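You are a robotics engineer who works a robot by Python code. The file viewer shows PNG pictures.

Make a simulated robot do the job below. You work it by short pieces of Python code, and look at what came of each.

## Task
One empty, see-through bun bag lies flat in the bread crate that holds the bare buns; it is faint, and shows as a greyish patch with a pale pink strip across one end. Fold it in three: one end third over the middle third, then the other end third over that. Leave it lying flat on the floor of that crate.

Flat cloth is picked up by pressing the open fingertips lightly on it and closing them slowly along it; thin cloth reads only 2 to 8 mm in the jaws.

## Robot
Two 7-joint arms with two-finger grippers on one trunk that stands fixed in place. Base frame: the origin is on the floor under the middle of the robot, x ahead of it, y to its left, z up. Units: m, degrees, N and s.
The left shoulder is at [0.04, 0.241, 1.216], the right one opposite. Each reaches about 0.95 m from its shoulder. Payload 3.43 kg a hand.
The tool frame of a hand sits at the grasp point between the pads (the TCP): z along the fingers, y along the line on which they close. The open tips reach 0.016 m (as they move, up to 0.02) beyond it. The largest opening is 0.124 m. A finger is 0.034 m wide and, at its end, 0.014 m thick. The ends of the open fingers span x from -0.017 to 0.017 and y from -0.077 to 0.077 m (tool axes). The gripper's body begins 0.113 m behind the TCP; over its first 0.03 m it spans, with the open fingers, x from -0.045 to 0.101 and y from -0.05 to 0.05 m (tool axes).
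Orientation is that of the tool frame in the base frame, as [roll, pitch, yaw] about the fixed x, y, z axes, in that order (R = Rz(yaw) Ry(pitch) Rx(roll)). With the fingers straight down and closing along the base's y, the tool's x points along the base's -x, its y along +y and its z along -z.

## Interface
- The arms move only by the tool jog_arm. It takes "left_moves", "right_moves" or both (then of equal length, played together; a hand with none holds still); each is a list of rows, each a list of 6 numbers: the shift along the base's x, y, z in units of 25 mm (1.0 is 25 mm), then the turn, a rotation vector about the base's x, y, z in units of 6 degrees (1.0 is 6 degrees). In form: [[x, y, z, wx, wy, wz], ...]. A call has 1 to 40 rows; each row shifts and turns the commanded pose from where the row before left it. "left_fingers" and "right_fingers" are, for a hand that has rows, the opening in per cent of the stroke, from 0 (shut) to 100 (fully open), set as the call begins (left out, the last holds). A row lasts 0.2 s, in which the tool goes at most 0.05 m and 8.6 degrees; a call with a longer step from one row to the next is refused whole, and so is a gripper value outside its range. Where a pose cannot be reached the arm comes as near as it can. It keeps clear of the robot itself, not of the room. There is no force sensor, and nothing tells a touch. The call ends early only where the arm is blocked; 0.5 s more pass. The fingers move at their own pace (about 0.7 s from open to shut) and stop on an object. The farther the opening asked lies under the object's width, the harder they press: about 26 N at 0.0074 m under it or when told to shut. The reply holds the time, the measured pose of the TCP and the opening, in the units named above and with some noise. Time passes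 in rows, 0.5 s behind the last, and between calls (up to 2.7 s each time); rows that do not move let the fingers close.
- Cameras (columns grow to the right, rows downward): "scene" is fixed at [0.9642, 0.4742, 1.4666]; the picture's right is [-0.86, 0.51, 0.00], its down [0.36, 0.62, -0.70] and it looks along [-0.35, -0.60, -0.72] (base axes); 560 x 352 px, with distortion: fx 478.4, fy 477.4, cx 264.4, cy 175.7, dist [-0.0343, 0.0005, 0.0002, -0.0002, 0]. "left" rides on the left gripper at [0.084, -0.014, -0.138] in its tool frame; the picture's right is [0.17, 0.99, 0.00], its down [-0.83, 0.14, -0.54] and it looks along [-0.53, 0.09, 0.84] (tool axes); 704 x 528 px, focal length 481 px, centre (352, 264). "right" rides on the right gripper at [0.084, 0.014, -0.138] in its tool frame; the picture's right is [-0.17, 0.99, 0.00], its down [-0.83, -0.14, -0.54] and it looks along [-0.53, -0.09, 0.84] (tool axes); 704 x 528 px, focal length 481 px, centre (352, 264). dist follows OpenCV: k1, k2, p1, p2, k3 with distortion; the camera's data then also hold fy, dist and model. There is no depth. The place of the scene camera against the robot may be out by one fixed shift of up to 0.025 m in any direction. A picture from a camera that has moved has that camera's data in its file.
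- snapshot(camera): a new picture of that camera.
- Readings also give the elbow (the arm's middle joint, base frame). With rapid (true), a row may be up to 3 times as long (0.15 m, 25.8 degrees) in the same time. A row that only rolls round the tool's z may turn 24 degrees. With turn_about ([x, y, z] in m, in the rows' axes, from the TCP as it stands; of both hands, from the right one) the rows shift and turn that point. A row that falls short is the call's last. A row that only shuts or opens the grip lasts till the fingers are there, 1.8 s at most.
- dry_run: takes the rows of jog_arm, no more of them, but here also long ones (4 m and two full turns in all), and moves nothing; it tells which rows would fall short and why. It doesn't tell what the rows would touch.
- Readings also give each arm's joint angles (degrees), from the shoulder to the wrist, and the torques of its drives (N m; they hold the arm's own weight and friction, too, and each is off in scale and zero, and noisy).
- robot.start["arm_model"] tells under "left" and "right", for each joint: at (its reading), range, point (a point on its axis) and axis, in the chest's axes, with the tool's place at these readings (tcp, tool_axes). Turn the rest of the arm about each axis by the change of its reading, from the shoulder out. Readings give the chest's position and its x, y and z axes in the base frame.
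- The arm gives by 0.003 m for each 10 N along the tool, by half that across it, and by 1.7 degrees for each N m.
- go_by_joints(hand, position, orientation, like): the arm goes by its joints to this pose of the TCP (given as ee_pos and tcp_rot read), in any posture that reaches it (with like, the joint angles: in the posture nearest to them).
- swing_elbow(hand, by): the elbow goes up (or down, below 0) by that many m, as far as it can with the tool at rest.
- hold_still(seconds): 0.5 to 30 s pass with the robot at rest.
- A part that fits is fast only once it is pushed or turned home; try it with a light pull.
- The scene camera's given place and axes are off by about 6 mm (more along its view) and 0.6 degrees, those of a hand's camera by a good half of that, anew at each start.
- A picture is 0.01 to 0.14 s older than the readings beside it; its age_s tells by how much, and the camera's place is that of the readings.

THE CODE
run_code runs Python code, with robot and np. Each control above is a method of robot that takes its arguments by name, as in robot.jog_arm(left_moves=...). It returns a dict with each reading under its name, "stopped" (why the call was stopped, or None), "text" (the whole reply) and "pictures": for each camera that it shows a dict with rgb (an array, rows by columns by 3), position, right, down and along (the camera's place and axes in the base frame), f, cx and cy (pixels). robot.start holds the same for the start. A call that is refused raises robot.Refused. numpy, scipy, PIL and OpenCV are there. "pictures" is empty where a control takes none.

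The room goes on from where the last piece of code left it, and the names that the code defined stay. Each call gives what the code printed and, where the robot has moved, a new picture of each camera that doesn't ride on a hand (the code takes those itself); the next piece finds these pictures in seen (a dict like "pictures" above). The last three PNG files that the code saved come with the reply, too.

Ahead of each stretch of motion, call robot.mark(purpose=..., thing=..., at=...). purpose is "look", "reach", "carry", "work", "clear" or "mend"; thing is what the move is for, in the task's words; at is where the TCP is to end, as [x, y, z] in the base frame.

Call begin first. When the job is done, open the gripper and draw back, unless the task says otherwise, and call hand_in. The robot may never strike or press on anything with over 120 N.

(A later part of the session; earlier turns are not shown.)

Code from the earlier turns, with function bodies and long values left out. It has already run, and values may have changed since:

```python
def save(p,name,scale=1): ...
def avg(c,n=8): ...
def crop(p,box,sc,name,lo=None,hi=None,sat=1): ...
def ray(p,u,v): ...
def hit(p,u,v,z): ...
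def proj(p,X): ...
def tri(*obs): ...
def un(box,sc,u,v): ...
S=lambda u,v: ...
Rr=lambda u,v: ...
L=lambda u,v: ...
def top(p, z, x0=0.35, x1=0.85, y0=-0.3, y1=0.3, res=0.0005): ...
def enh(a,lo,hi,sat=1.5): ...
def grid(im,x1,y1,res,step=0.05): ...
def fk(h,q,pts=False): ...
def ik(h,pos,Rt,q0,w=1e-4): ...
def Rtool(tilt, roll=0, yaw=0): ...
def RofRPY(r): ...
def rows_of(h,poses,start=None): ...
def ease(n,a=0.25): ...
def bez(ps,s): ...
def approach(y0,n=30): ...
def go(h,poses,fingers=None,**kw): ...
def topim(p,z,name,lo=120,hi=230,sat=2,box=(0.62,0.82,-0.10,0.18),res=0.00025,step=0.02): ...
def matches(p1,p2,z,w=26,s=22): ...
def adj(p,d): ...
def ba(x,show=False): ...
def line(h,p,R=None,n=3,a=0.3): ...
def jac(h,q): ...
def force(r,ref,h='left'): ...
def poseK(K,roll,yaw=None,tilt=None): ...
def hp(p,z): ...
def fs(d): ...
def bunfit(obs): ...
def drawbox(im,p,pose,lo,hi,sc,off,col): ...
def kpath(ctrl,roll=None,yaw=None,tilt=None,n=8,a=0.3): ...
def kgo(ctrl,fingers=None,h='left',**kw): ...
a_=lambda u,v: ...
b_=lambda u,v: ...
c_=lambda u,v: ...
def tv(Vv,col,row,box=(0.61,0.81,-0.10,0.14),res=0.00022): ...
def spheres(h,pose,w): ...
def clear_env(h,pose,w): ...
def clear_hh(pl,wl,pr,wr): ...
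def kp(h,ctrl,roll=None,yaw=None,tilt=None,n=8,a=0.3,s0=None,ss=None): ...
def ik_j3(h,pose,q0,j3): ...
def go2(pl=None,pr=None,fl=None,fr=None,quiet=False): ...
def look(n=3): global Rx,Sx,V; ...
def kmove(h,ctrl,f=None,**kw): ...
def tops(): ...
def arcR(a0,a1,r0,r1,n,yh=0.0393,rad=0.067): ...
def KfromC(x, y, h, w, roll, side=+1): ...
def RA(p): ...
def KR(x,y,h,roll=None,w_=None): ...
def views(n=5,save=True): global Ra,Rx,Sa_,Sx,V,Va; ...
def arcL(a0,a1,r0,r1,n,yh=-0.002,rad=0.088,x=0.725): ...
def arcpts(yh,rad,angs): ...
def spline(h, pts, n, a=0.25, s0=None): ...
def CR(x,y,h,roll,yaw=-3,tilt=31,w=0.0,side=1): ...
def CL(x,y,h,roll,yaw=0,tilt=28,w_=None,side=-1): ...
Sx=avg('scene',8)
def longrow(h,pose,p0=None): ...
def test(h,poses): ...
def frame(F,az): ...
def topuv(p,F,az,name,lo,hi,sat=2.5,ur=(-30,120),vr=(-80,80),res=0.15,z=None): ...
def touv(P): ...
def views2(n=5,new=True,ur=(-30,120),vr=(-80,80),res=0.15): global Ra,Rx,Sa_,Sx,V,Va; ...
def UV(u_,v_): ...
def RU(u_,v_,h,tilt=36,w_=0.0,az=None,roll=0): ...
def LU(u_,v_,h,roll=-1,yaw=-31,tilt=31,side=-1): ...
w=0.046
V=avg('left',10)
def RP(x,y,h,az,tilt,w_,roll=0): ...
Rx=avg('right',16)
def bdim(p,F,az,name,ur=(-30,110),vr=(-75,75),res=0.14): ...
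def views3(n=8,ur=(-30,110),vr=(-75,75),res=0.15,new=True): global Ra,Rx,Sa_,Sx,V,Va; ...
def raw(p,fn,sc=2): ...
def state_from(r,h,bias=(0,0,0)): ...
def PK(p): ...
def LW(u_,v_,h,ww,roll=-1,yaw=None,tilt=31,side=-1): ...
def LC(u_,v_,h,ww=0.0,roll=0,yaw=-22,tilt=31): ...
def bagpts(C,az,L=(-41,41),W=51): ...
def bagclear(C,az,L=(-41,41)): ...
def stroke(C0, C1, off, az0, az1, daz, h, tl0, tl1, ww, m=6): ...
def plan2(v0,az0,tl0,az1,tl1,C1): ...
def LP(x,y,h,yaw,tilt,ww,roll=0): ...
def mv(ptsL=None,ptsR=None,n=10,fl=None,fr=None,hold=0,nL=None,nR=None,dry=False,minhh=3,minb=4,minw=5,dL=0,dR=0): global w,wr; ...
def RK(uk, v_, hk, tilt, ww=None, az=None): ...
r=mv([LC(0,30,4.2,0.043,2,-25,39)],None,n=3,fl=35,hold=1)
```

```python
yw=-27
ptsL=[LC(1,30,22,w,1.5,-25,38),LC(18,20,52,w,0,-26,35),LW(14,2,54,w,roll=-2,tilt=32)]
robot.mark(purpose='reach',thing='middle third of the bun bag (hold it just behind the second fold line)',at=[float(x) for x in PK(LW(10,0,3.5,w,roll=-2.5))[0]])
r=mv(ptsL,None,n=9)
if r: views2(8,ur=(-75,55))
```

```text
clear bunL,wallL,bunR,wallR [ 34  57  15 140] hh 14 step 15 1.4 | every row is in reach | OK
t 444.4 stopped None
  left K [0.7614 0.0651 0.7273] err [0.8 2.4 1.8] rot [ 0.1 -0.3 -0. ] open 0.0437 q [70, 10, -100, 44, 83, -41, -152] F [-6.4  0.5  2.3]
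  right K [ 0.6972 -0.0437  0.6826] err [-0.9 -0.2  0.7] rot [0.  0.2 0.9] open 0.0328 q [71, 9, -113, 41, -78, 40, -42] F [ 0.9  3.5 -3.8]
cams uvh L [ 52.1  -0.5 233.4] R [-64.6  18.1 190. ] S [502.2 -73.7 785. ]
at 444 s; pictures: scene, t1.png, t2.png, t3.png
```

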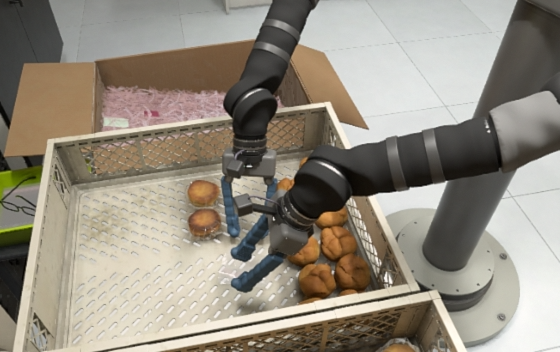

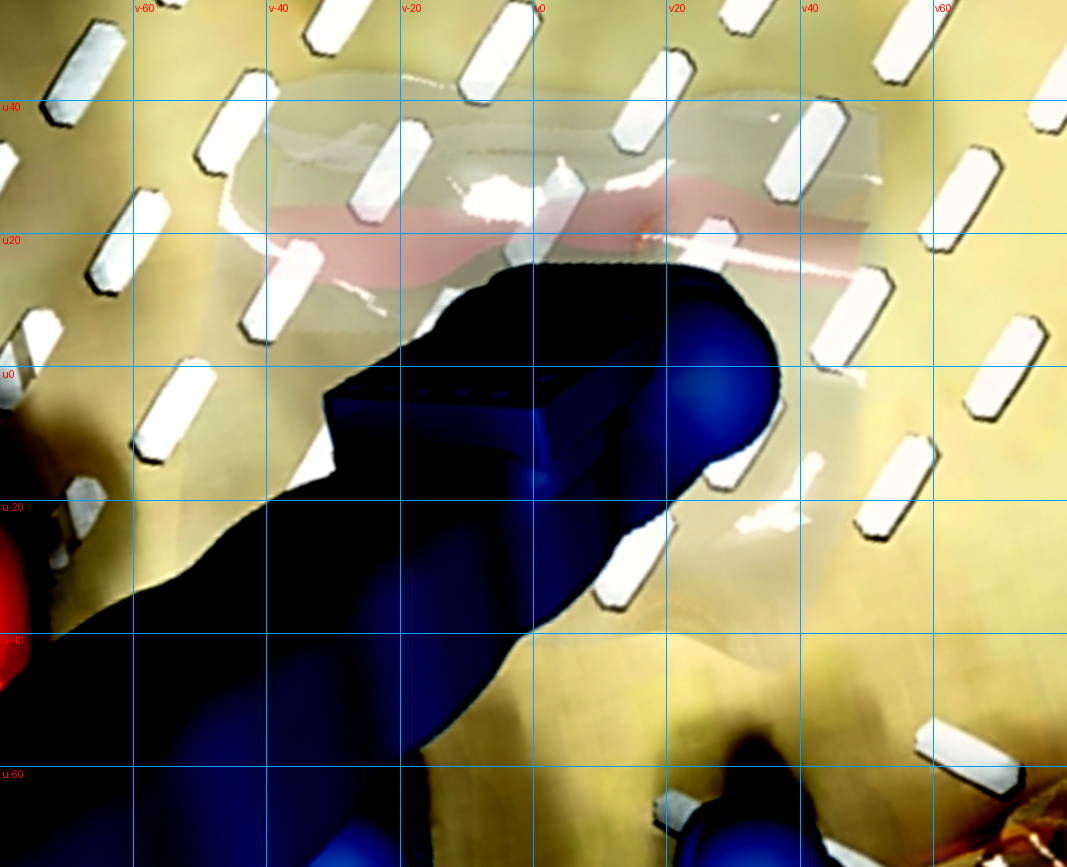

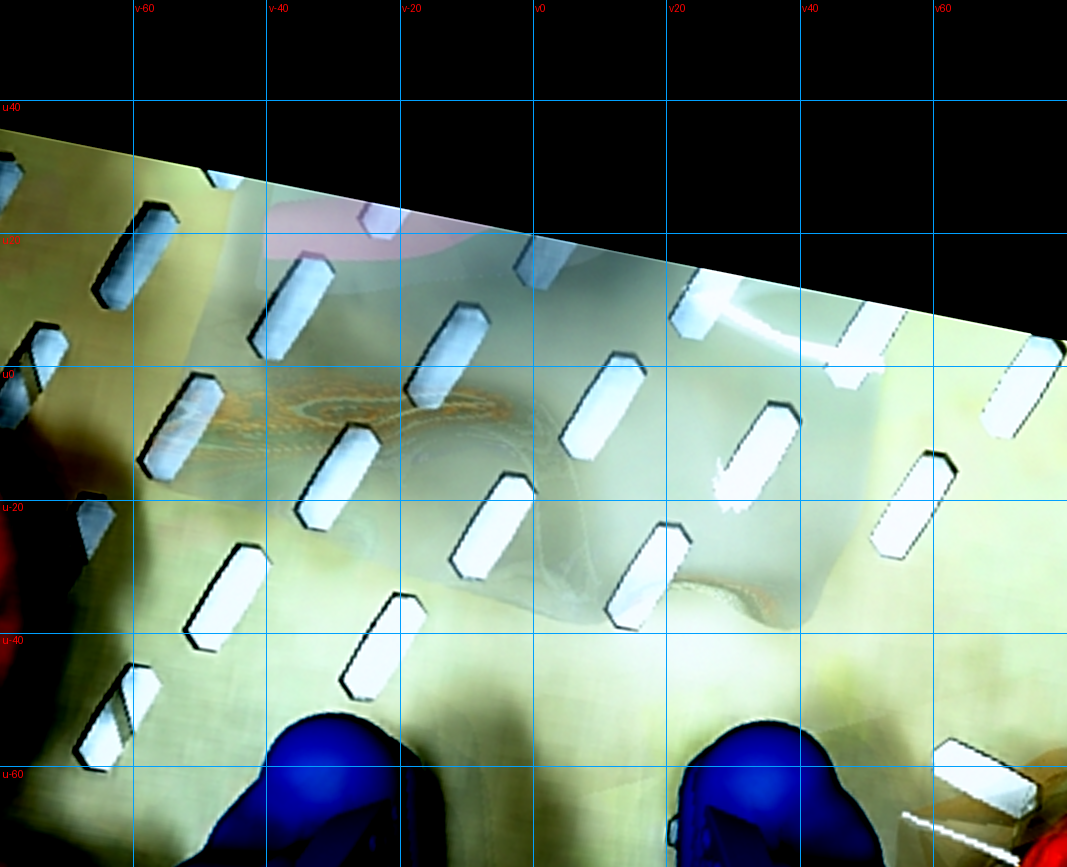

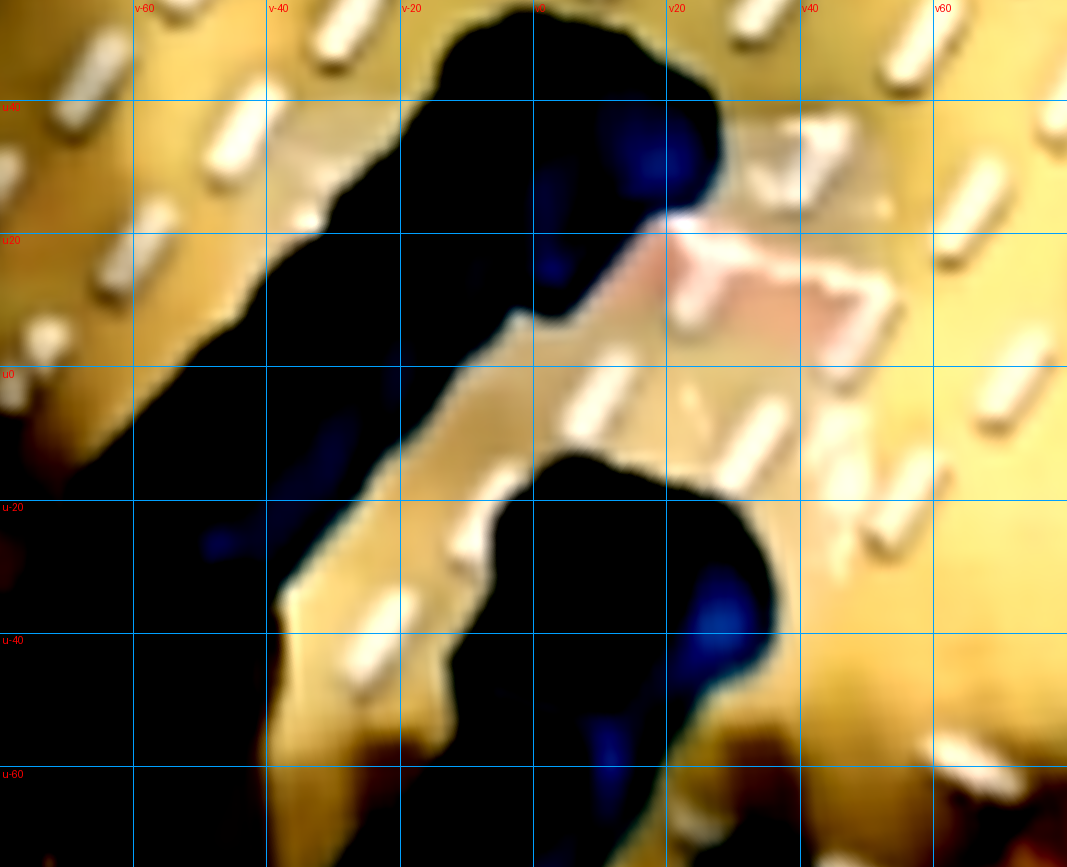

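```python
ptsL=[LW(10,-1,25,w,roll=-2.5,tilt=32),LW(8.5,-2,3.5,w,roll=-2.5,tilt=32)]
r=mv(ptsL,None,n=7)
if r: views2(8,ur=(-75,55))
```

```text
clear bunL,wallL,bunR,wallR [ 48  57  15 140] hh 46 step 10 0.2 | every row is in reach | OK
t 446.1 stopped None
  left K [0.7548 0.0608 0.6784] err [0.6 0.5 3.1] rot [-0.2 -0.4 -0. ] open 0.0437 q [64, 5, -98, 34, 83, -36, -159] F [-7.6  1.7 11. ]
  right K [ 0.697  -0.0435  0.6829] err [-1.1  0.   1. ] rot [0.  0.2 1. ] open 0.0328 q [71, 9, -113, 41, -78, 40, -42] F [ 0.6  3.6 -3.5]
cams uvh L [ 44.2  -5.3 186.5] R [-64.5  17.9 190.3] S [502.2 -73.7 785. ]
at 446 s; pictures: scene, t1.png, t2.png, t3.png
```

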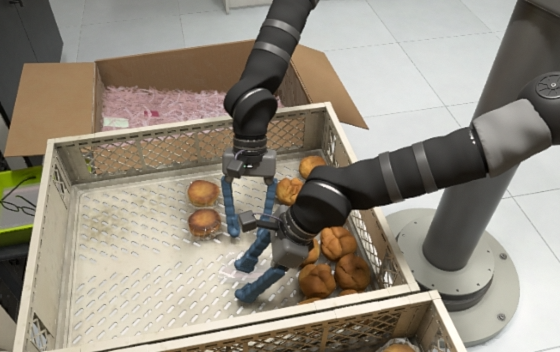

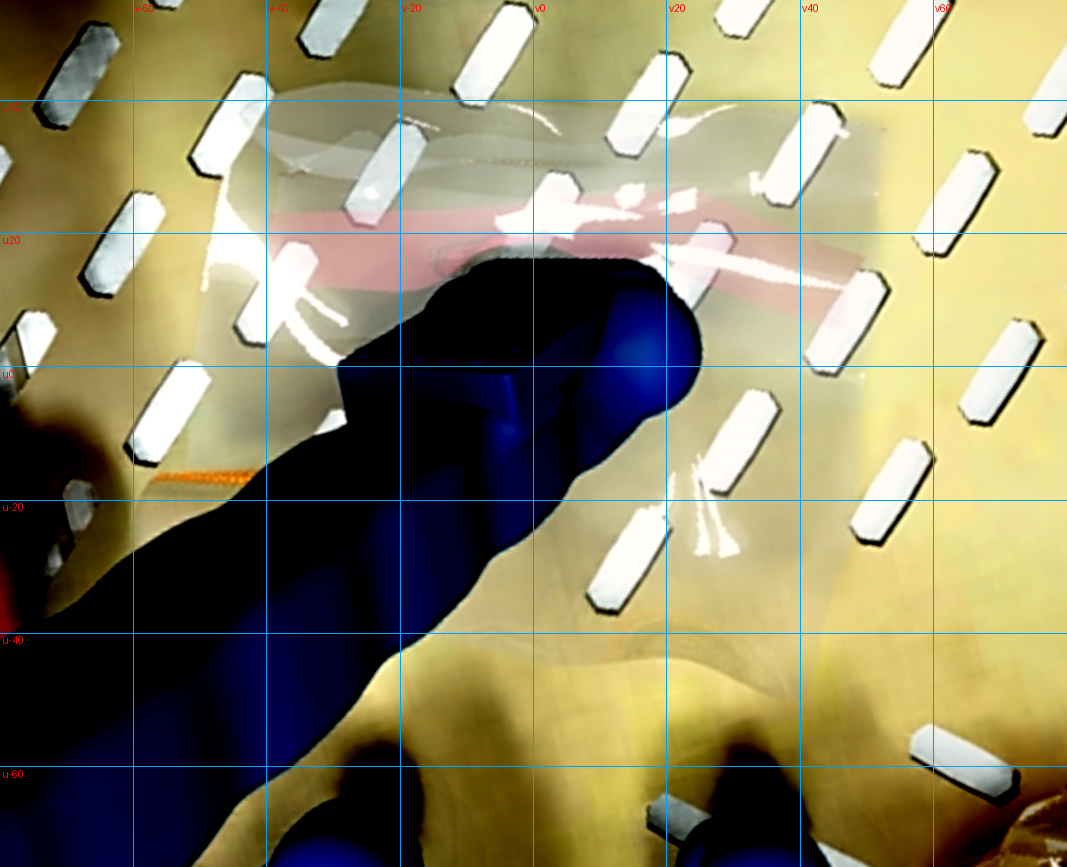

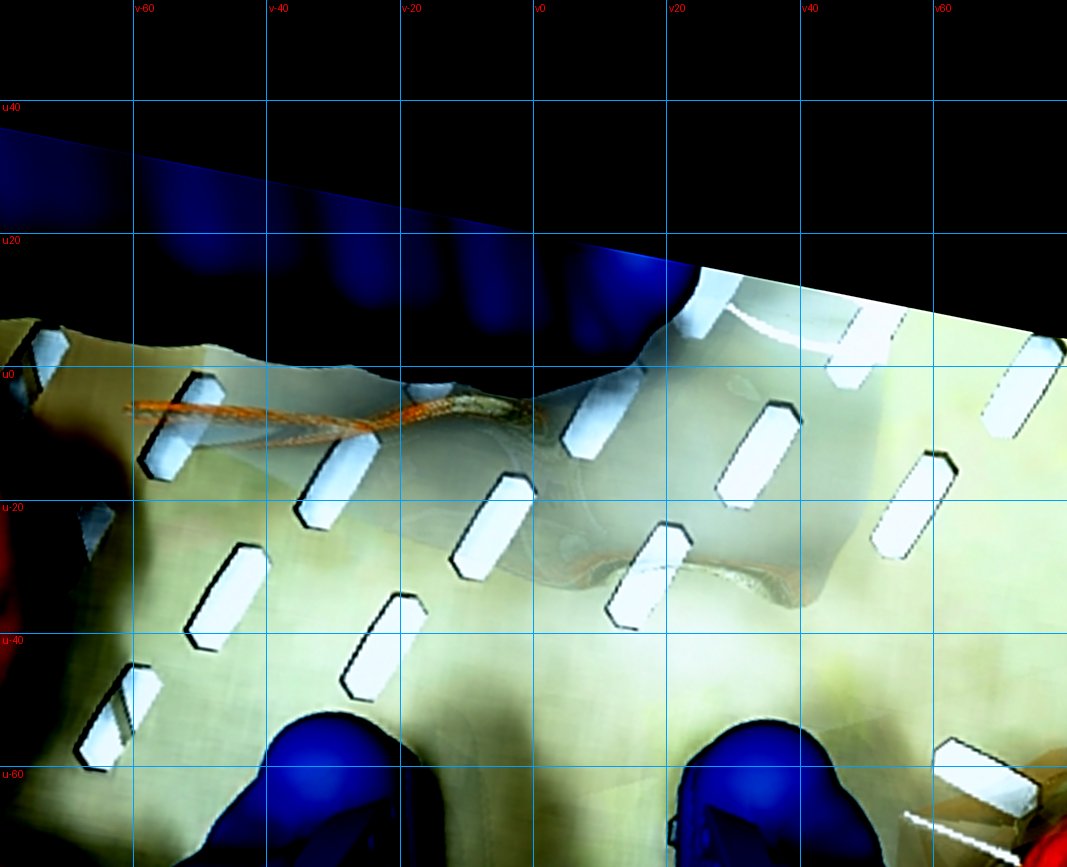

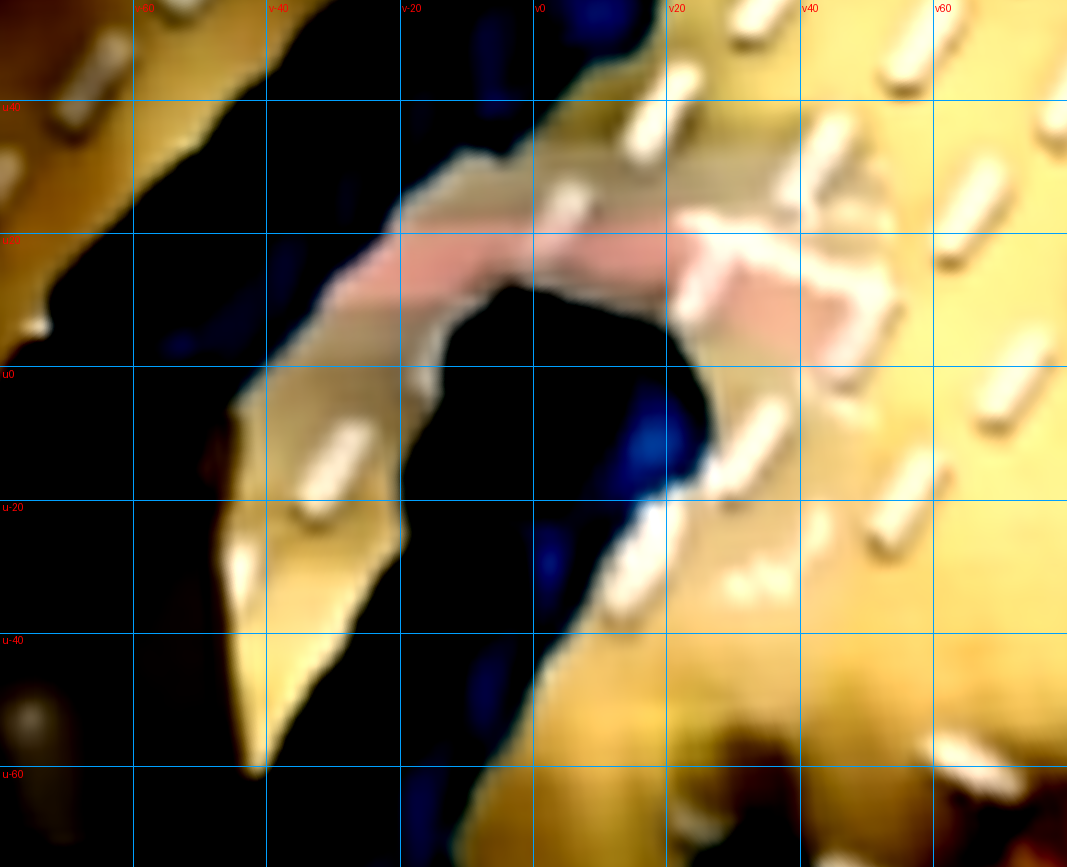

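```python
robot.mark(purpose='work',thing='plain end third of the bun bag: fold it over',at=[float(x) for x in PK(RK(-33,15,25,31,0.006,az=53))[0]])
r=mv(None,[RK(-54,13,16.6,27,0.006,az=54)],n=4,fr=5)
if r:
    ptsL=[LW(-3.5,-2,3.5,w,roll=-2.5,tilt=32)]
    ptsR=[RK(-46,13.5,17,28,az=53),RK(-39,14.5,20,30,az=53),RK(-33,15.5,25,32,az=53)]
    r=mv(ptsL,ptsR,n=10,minhh=1)
if r: views2(6,ur=(-75,55))
```

```text
clear bunL,wallL,bunR,wallR [ 48  61  14 142] hh 39 step 4 0.0 | every row is in reach | OK
t 447.6 stopped None
  left K [0.7548 0.0607 0.6784] err [0.6 0.4 3.1] rot [-0.4 -0.3 -0.1] open 0.0437 q [64, 5, -98, 34, 83, -36, -159] F [-5.7  0.7  8.7]
  right K [ 0.7075 -0.0378  0.6778] err [-1.9  1.4  1.2] rot [0.2 0.1 1.1] open 0.006 q [68, 5, -110, 32, -76, 44, -50] F [ 1.   3.1 -3.5]
clear bunL,wallL,bunR,wallR [ 44  62  21 150] hh 7 step 3 0.9 | every row is in reach | OK
t 449.8 stopped None
  left K [0.7485 0.0526 0.6772] err [1.  2.3 1.9] rot [-0.4 -0.3  0. ] open 0.0437 q [65, 5, -99, 37, 81, -37, -155] F [-3.8 -0.1  8.2]
  right K [ 0.7232 -0.0237  0.6837] err [-0.5 -1.1  0.1] rot [-0.2  0.2  1.4] open 0.006 q [67, 4, -106, 28, -73, 41, -54] F [ 1.9  3.2 -4. ]
cams uvh L [ 32.8  -3.8 185.7] R [-47.6  27.5 192.9] S [502.2 -73.7 785. ]
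at 458 s; pictures: scene, t1.png, t2.png, t3.png
```

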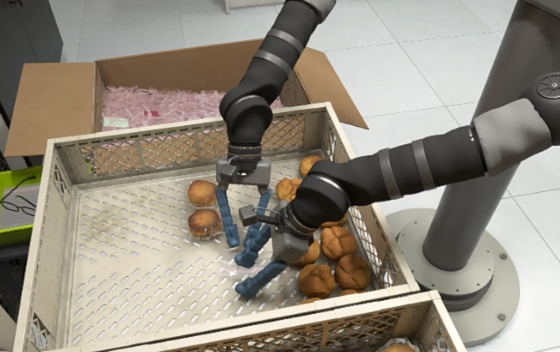

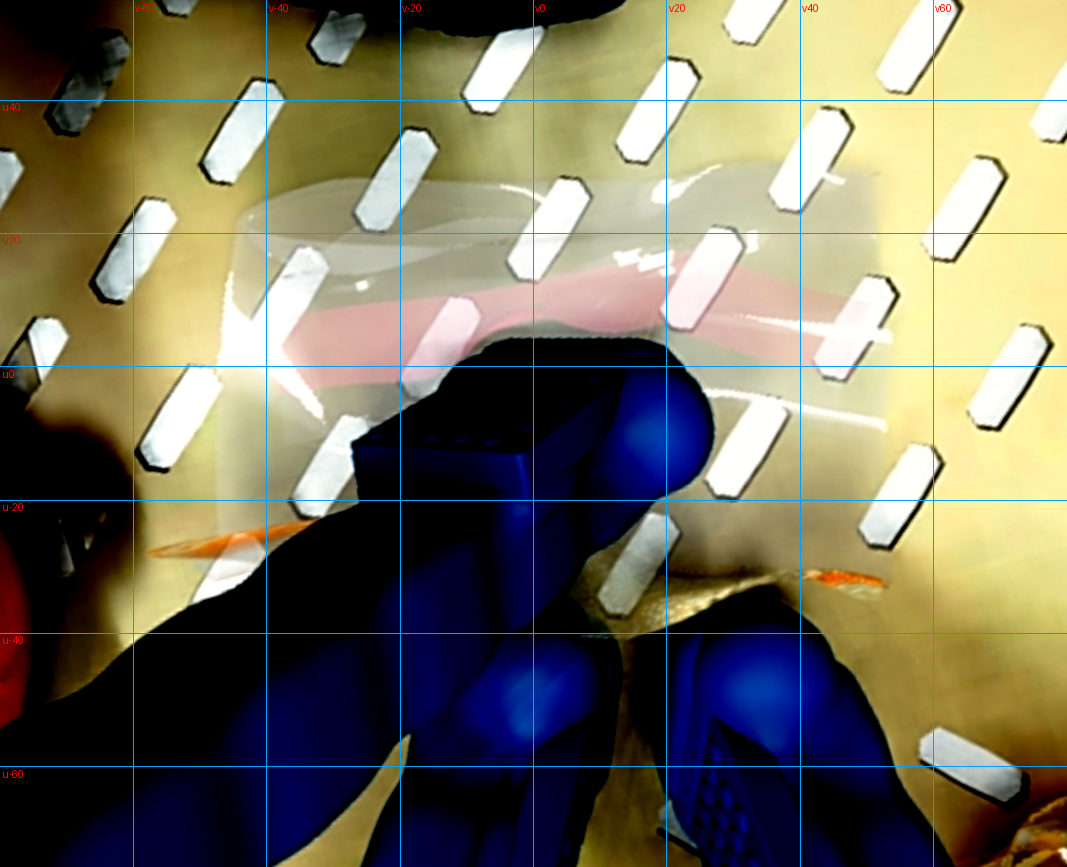

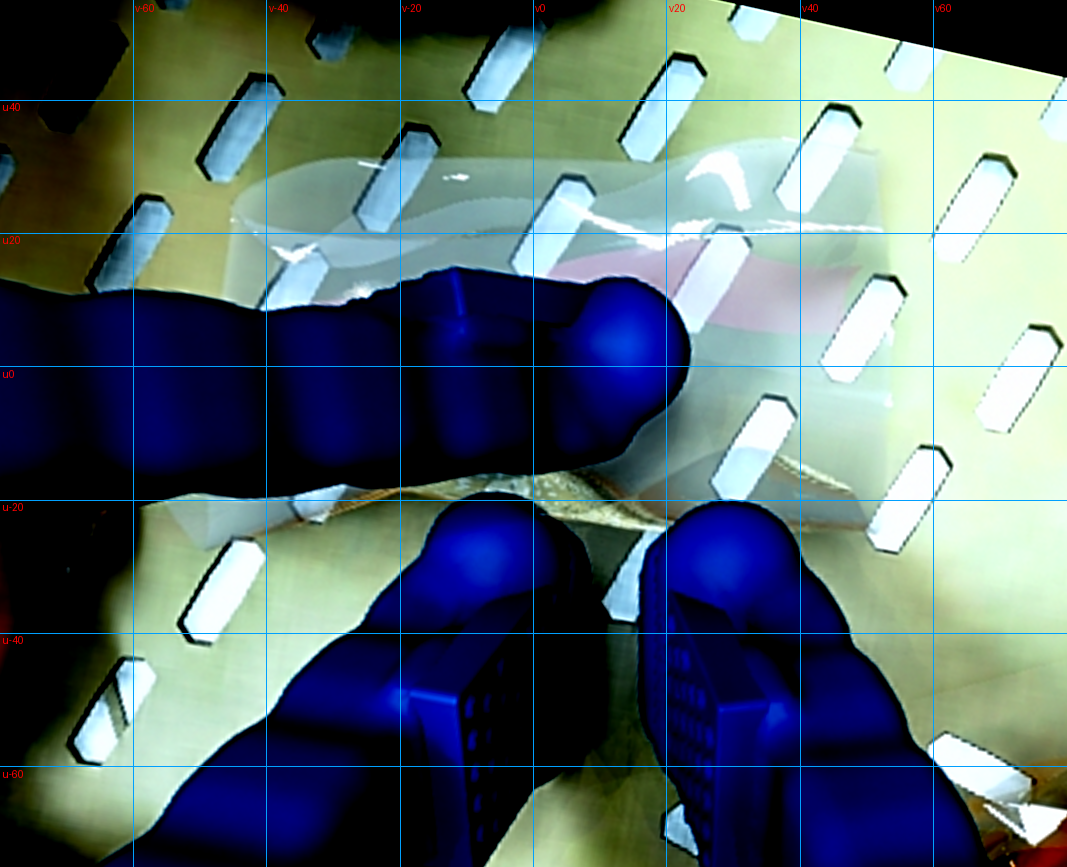

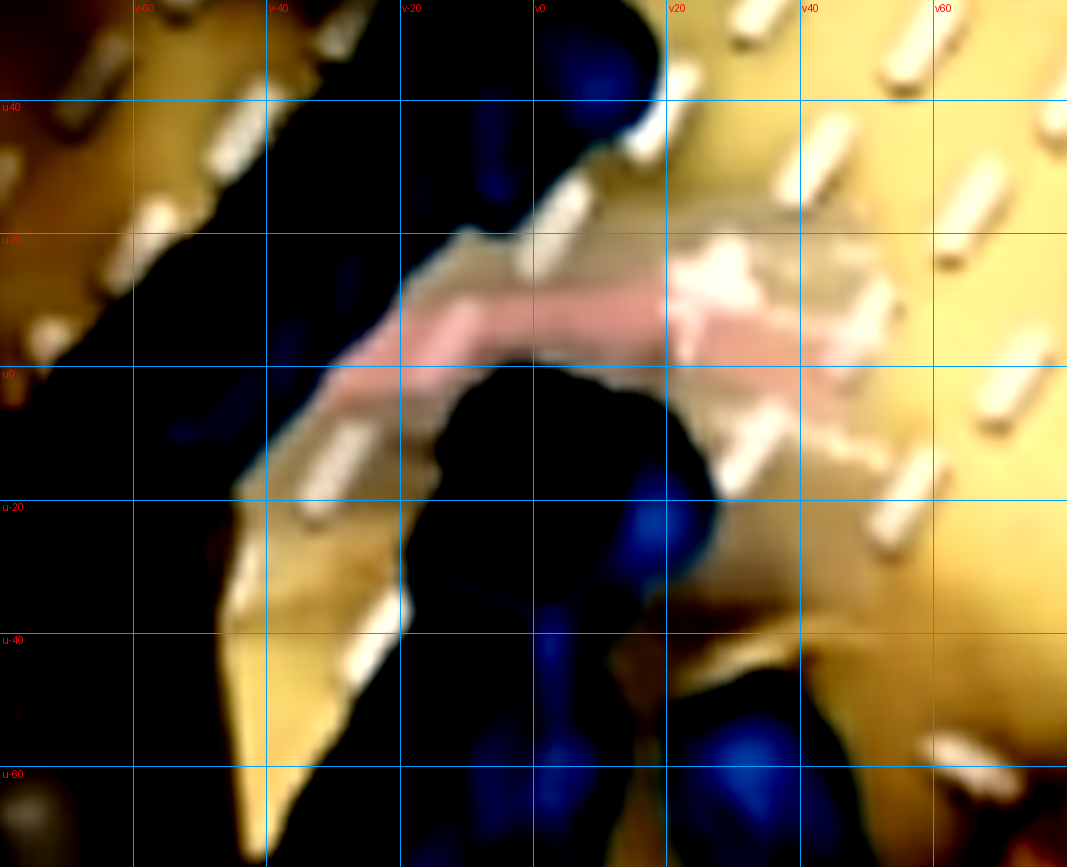

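```python
robot.mark(purpose='reach',thing='first fold of the bun bag (hold it there) and the upright plain end',at=[float(x) for x in PK(LW(21,-3,3.5,w,roll=-2.5,tilt=32))[0]])
r=mv(None,[RK(-43,12,25,32,az=53)],n=3,minhh=1)
if r: r=mv([LW(-2,-2,16,w,roll=-2.5,tilt=32),LW(12,-3,23,w,roll=-2.5,tilt=32),LW(21,-3,16,w,roll=-2.5,tilt=32),LW(21,-3,3.5,w,roll=-2.5,tilt=32)],[RK(-42,3,27,33,0.04,az=54)],nL=9,nR=5,fr=32)
if r: views2(6,ur=(-60,55))
```

```text
clear bunL,wallL,bunR,wallR [ 44  67  26 146] hh 9 step 5 0.0 | every row is in reach | OK
t 459.3 stopped None
  left K [0.7484 0.0527 0.6772] err [0.9 2.4 1.9] rot [-0.5 -0.2 -0. ] open 0.0437 q [65, 5, -99, 37, 81, -37, -155] F [-3.3 -0.4  7.8]
  right K [ 0.7157 -0.0283  0.6832] err [ 0.5  0.6 -0.4] rot [-0.1 -0.   1.1] open 0.006 q [68, 7, -108, 36, -75, 38, -48] F [ 2.2  3.8 -4.9]
clear bunL,wallL,bunR,wallR [ 45  49  16 139] hh 15 step 9 0.4 | every row is in reach | OK
t 462.2 stopped None
  left K [0.761  0.0729 0.6788] err [0.6 1.7 3.5] rot [-0.2 -0.4  0.1] open 0.0437 q [64, 5, -96, 32, 85, -37, -164] F [-6.8  0.8  7.7]
  right K [ 0.7086 -0.0223  0.6892] err [0.2 0.6 1.5] rot [-0.1 -0.   1. ] open 0.0399 q [69, 9, -108, 41, -76, 36, -46] F [ 0.9  3.  -2.8]
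cams uvh L [ 56.7  -7.6 185.4] R [-59.4  15.3 197.1] S [502.2 -73.7 785. ]
at 463 s; pictures: scene, t1.png, t2.png, t3.png
```

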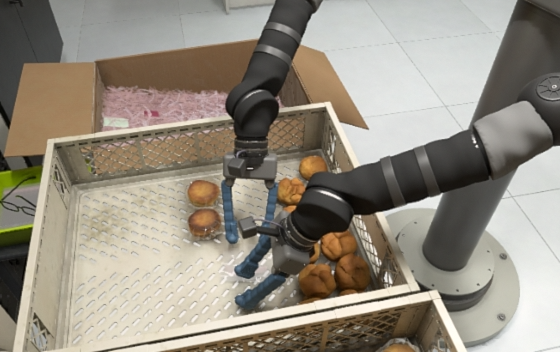

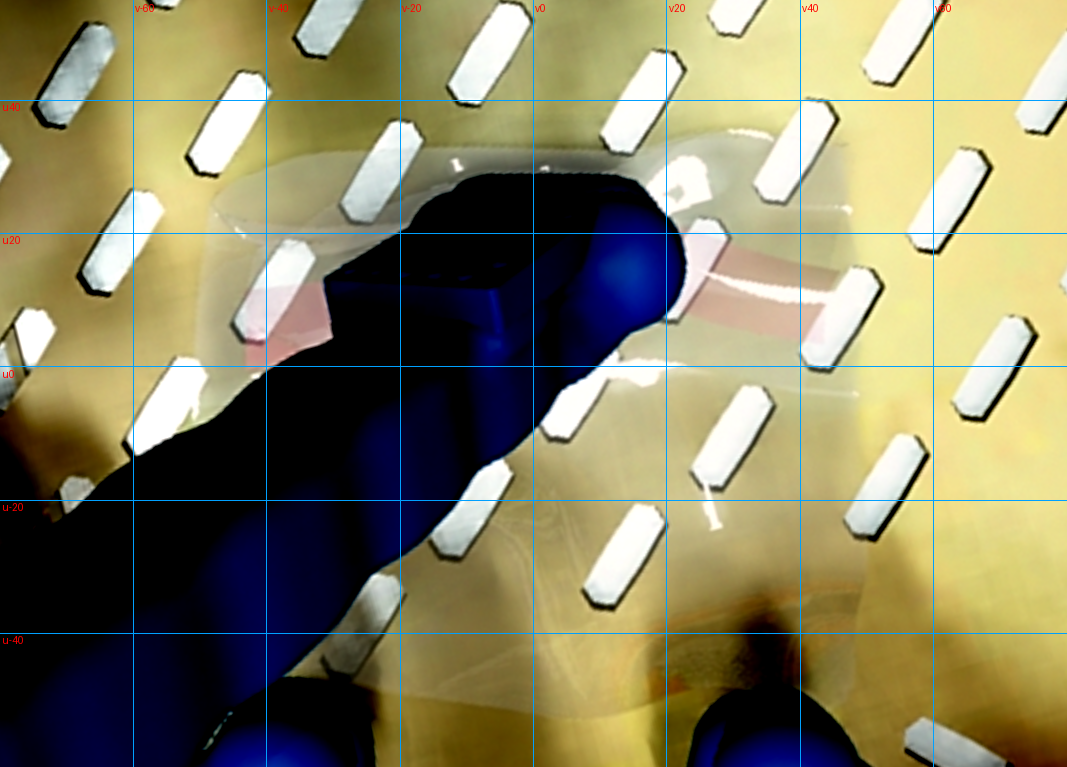

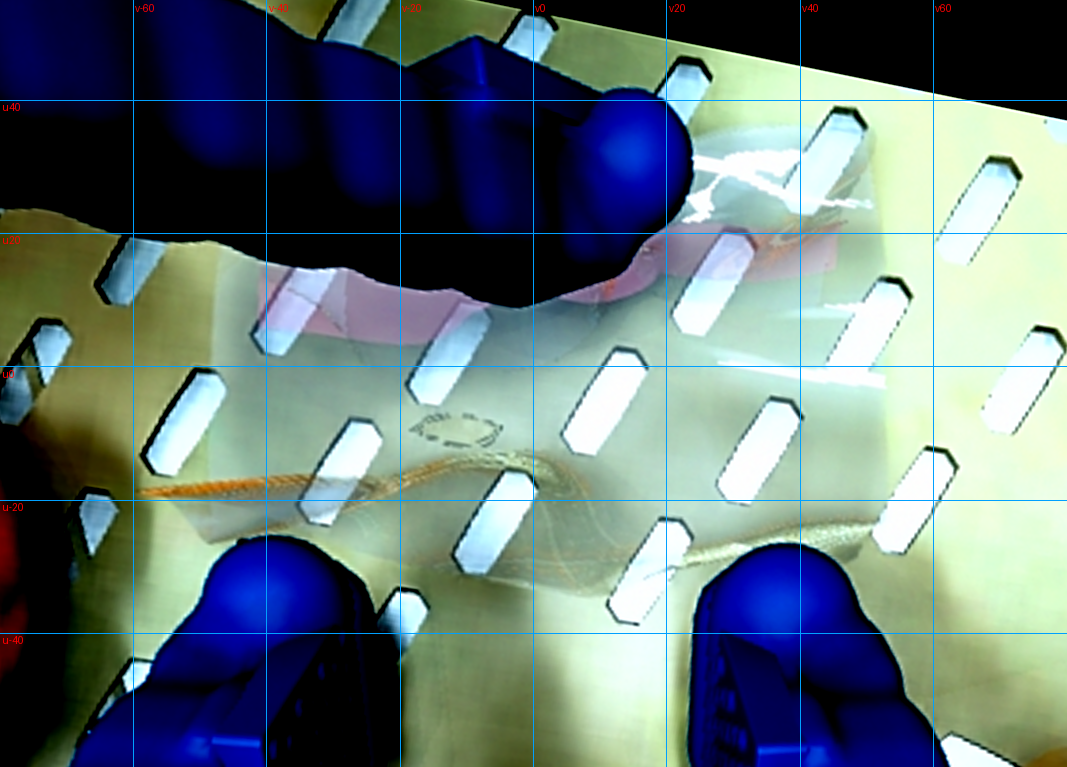

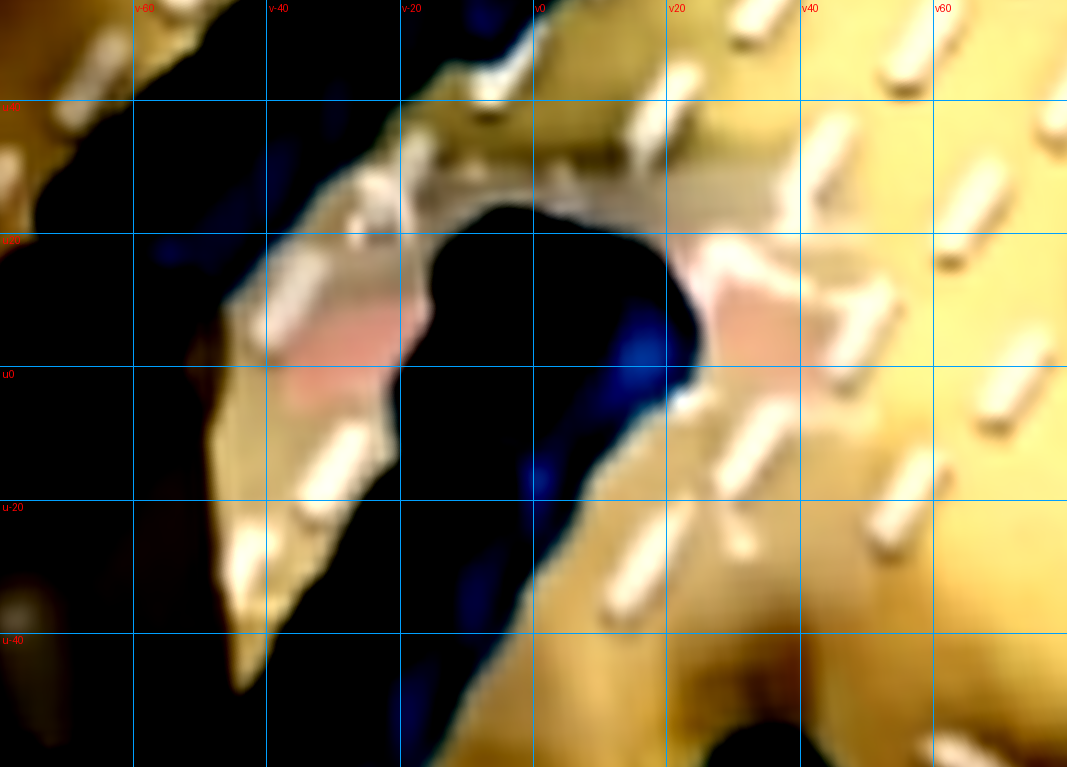

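```python
views2(6,ur=(-70,60),vr=(-75,75))
raw(V,'a.png',1.5 and 2); raw(Rx,'b.png',2); 
crop(Sx,(180,60,380,220),5,'c.png')
```

```text
cams uvh L [ 56.7  -7.6 185.4] R [-59.4  15.3 197.1] S [502.2 -73.7 785. ]
at 463 s; pictures: a.png, b.png, c.png
```

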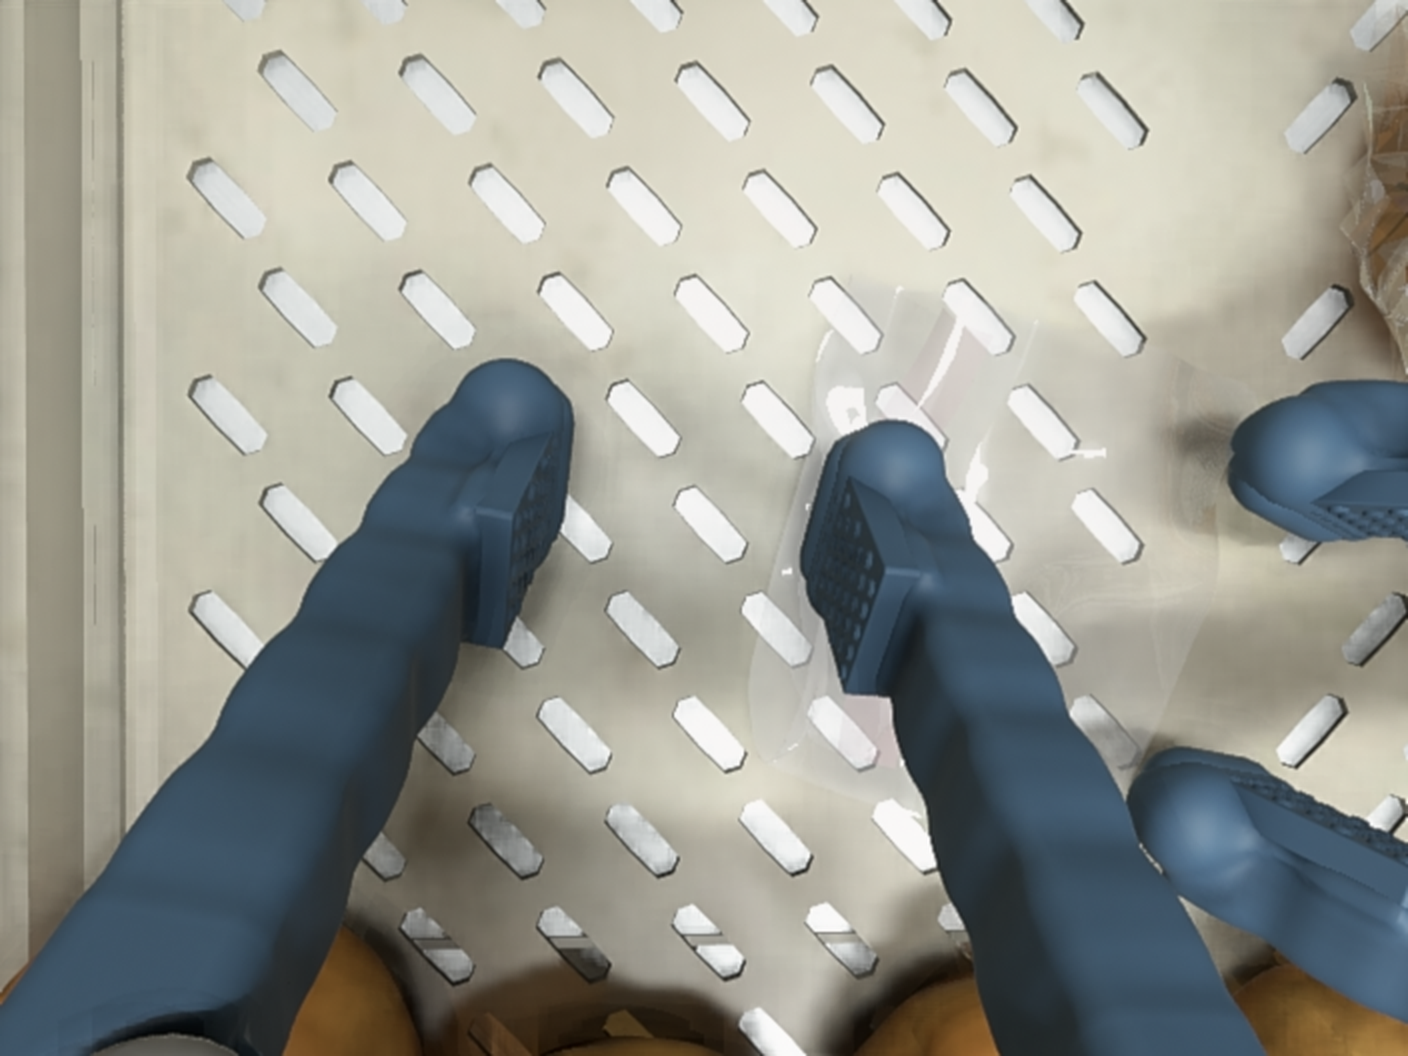

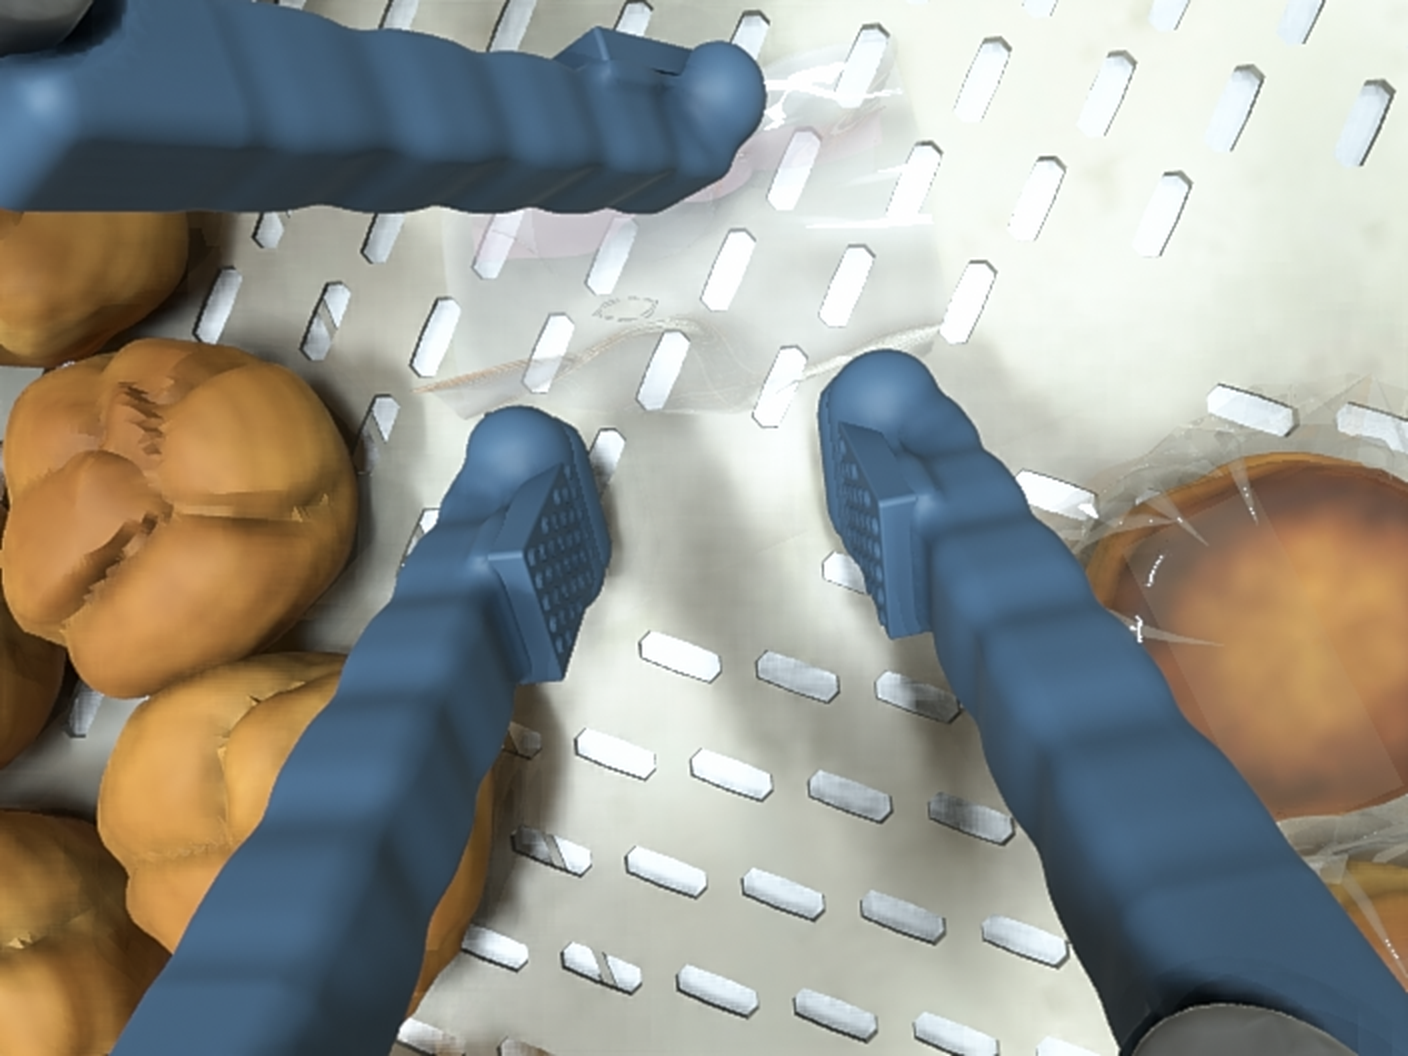

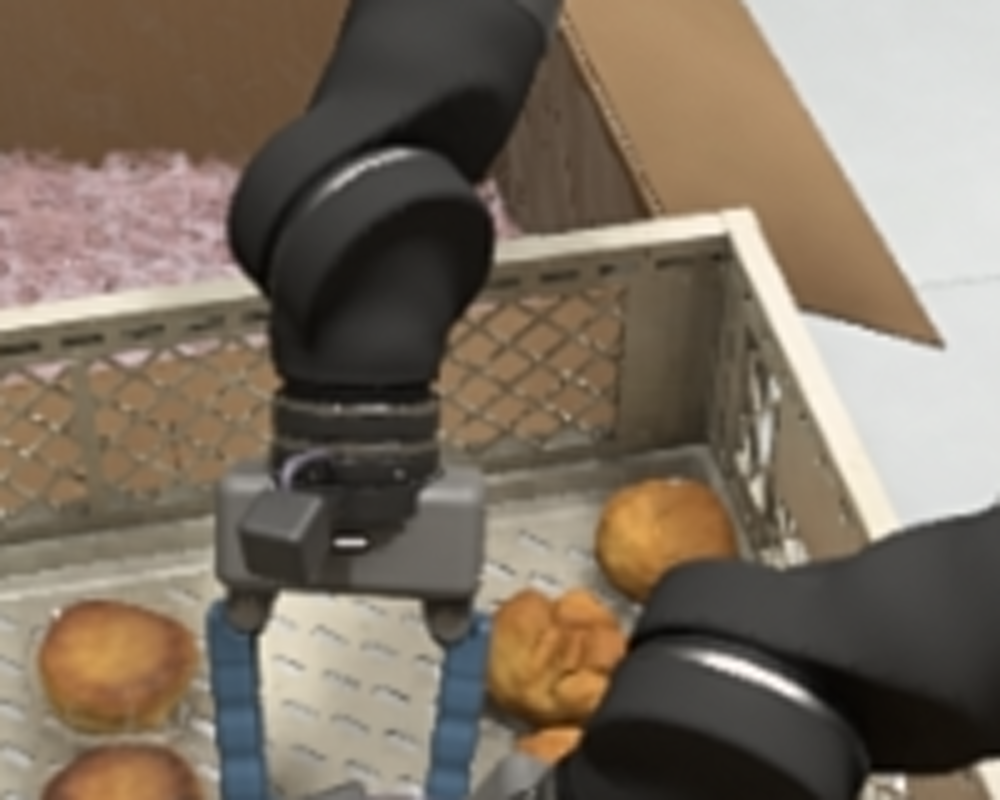

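```python
crop(Rx,(190,100,500,240),4.5,'a.png',120,255,1.5)
crop(V,(360,120,660,440),3.5,'b.png',110,240,1.5)
crop(Sx,(200,160,330,290),7,'c.png',100,235,1.5)
```

```text
at 463 s; pictures: a.png, b.png, c.png
```

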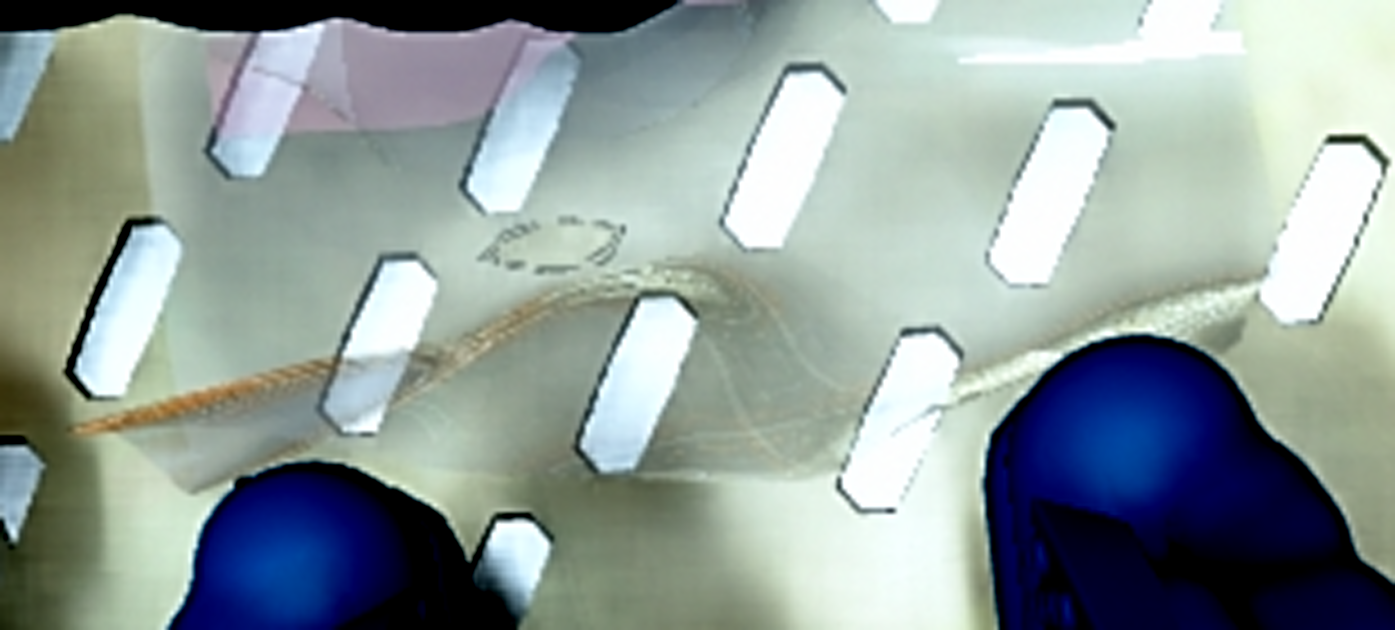

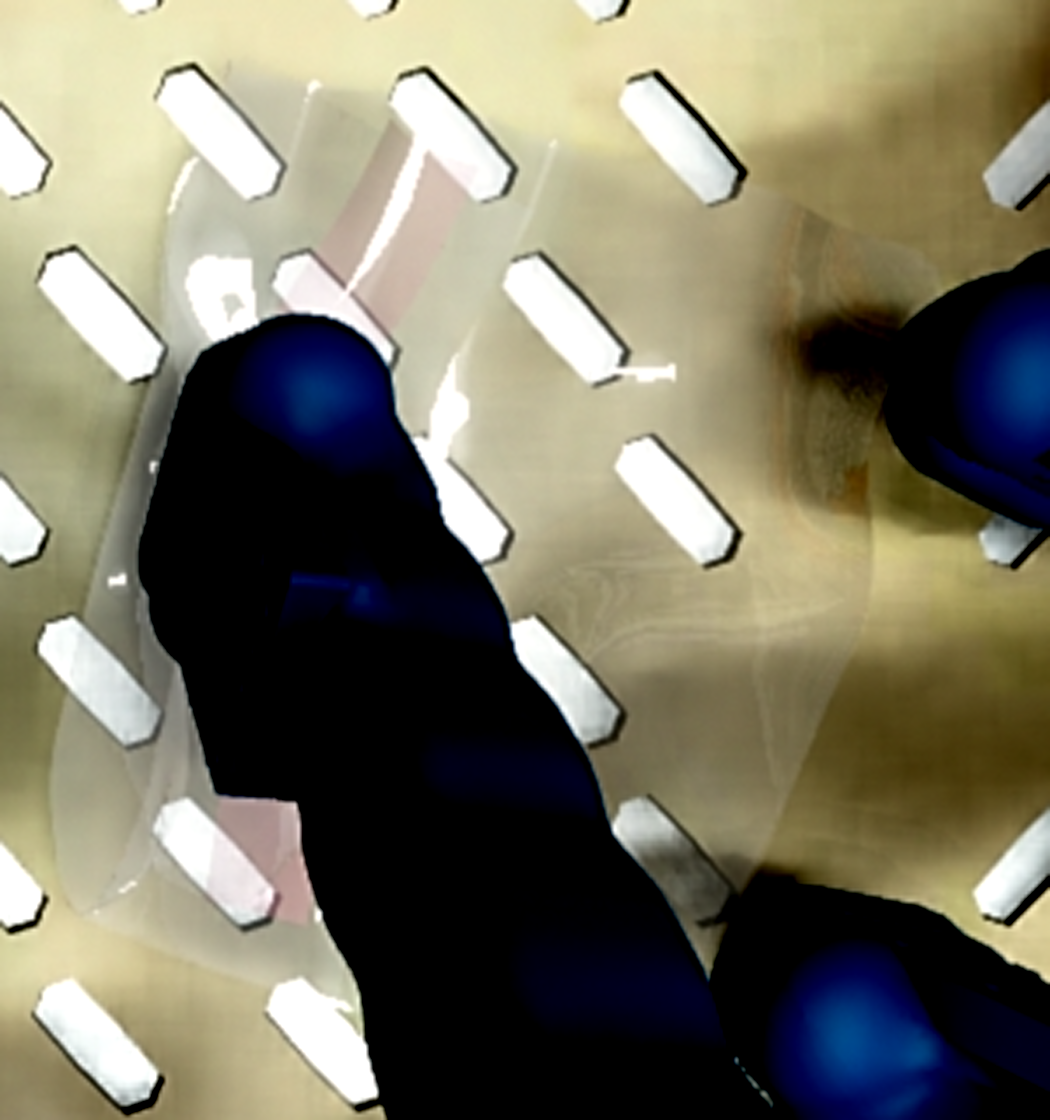

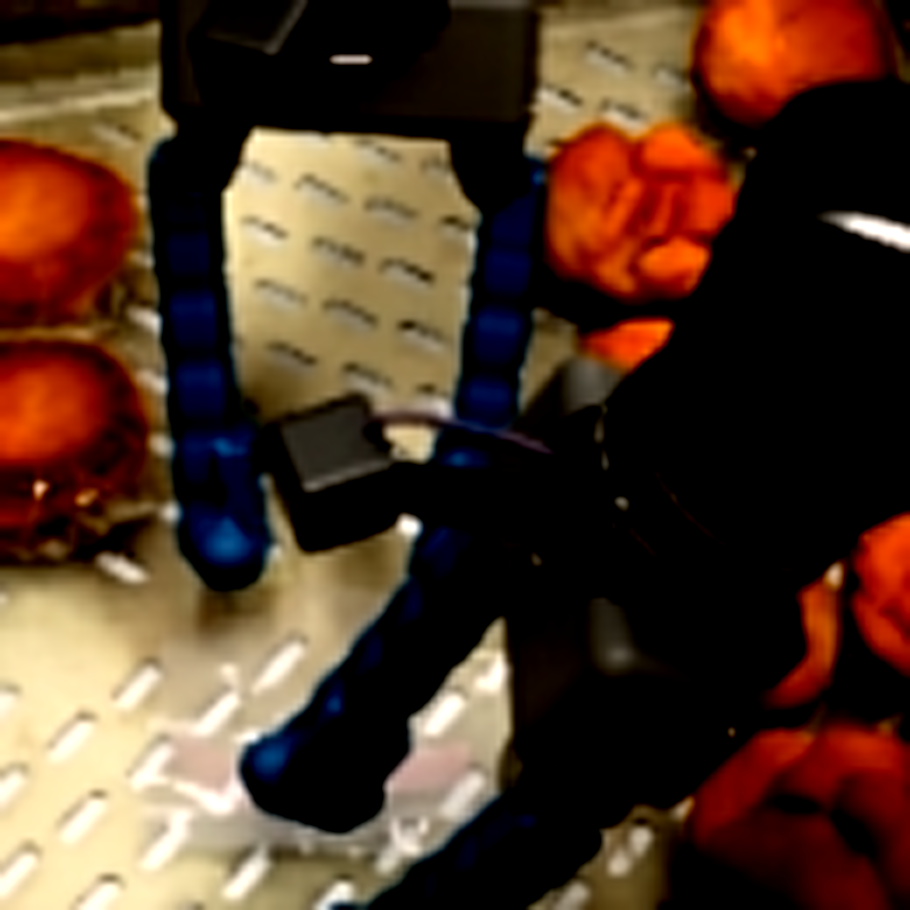

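View t2.png

```text
The path t2.png is not an absolute path, it should start with `/`. Maybe you meant /t2.png?
```

```python
views2(new=False,ur=(-70,60),vr=(-75,75))
```

```text
cams uvh L [ 56.7  -7.6 185.4] R [-59.4  15.3 197.1] S [502.2 -73.7 785. ]
at 463 s; pictures: t1.png, t2.png, t3.png
```

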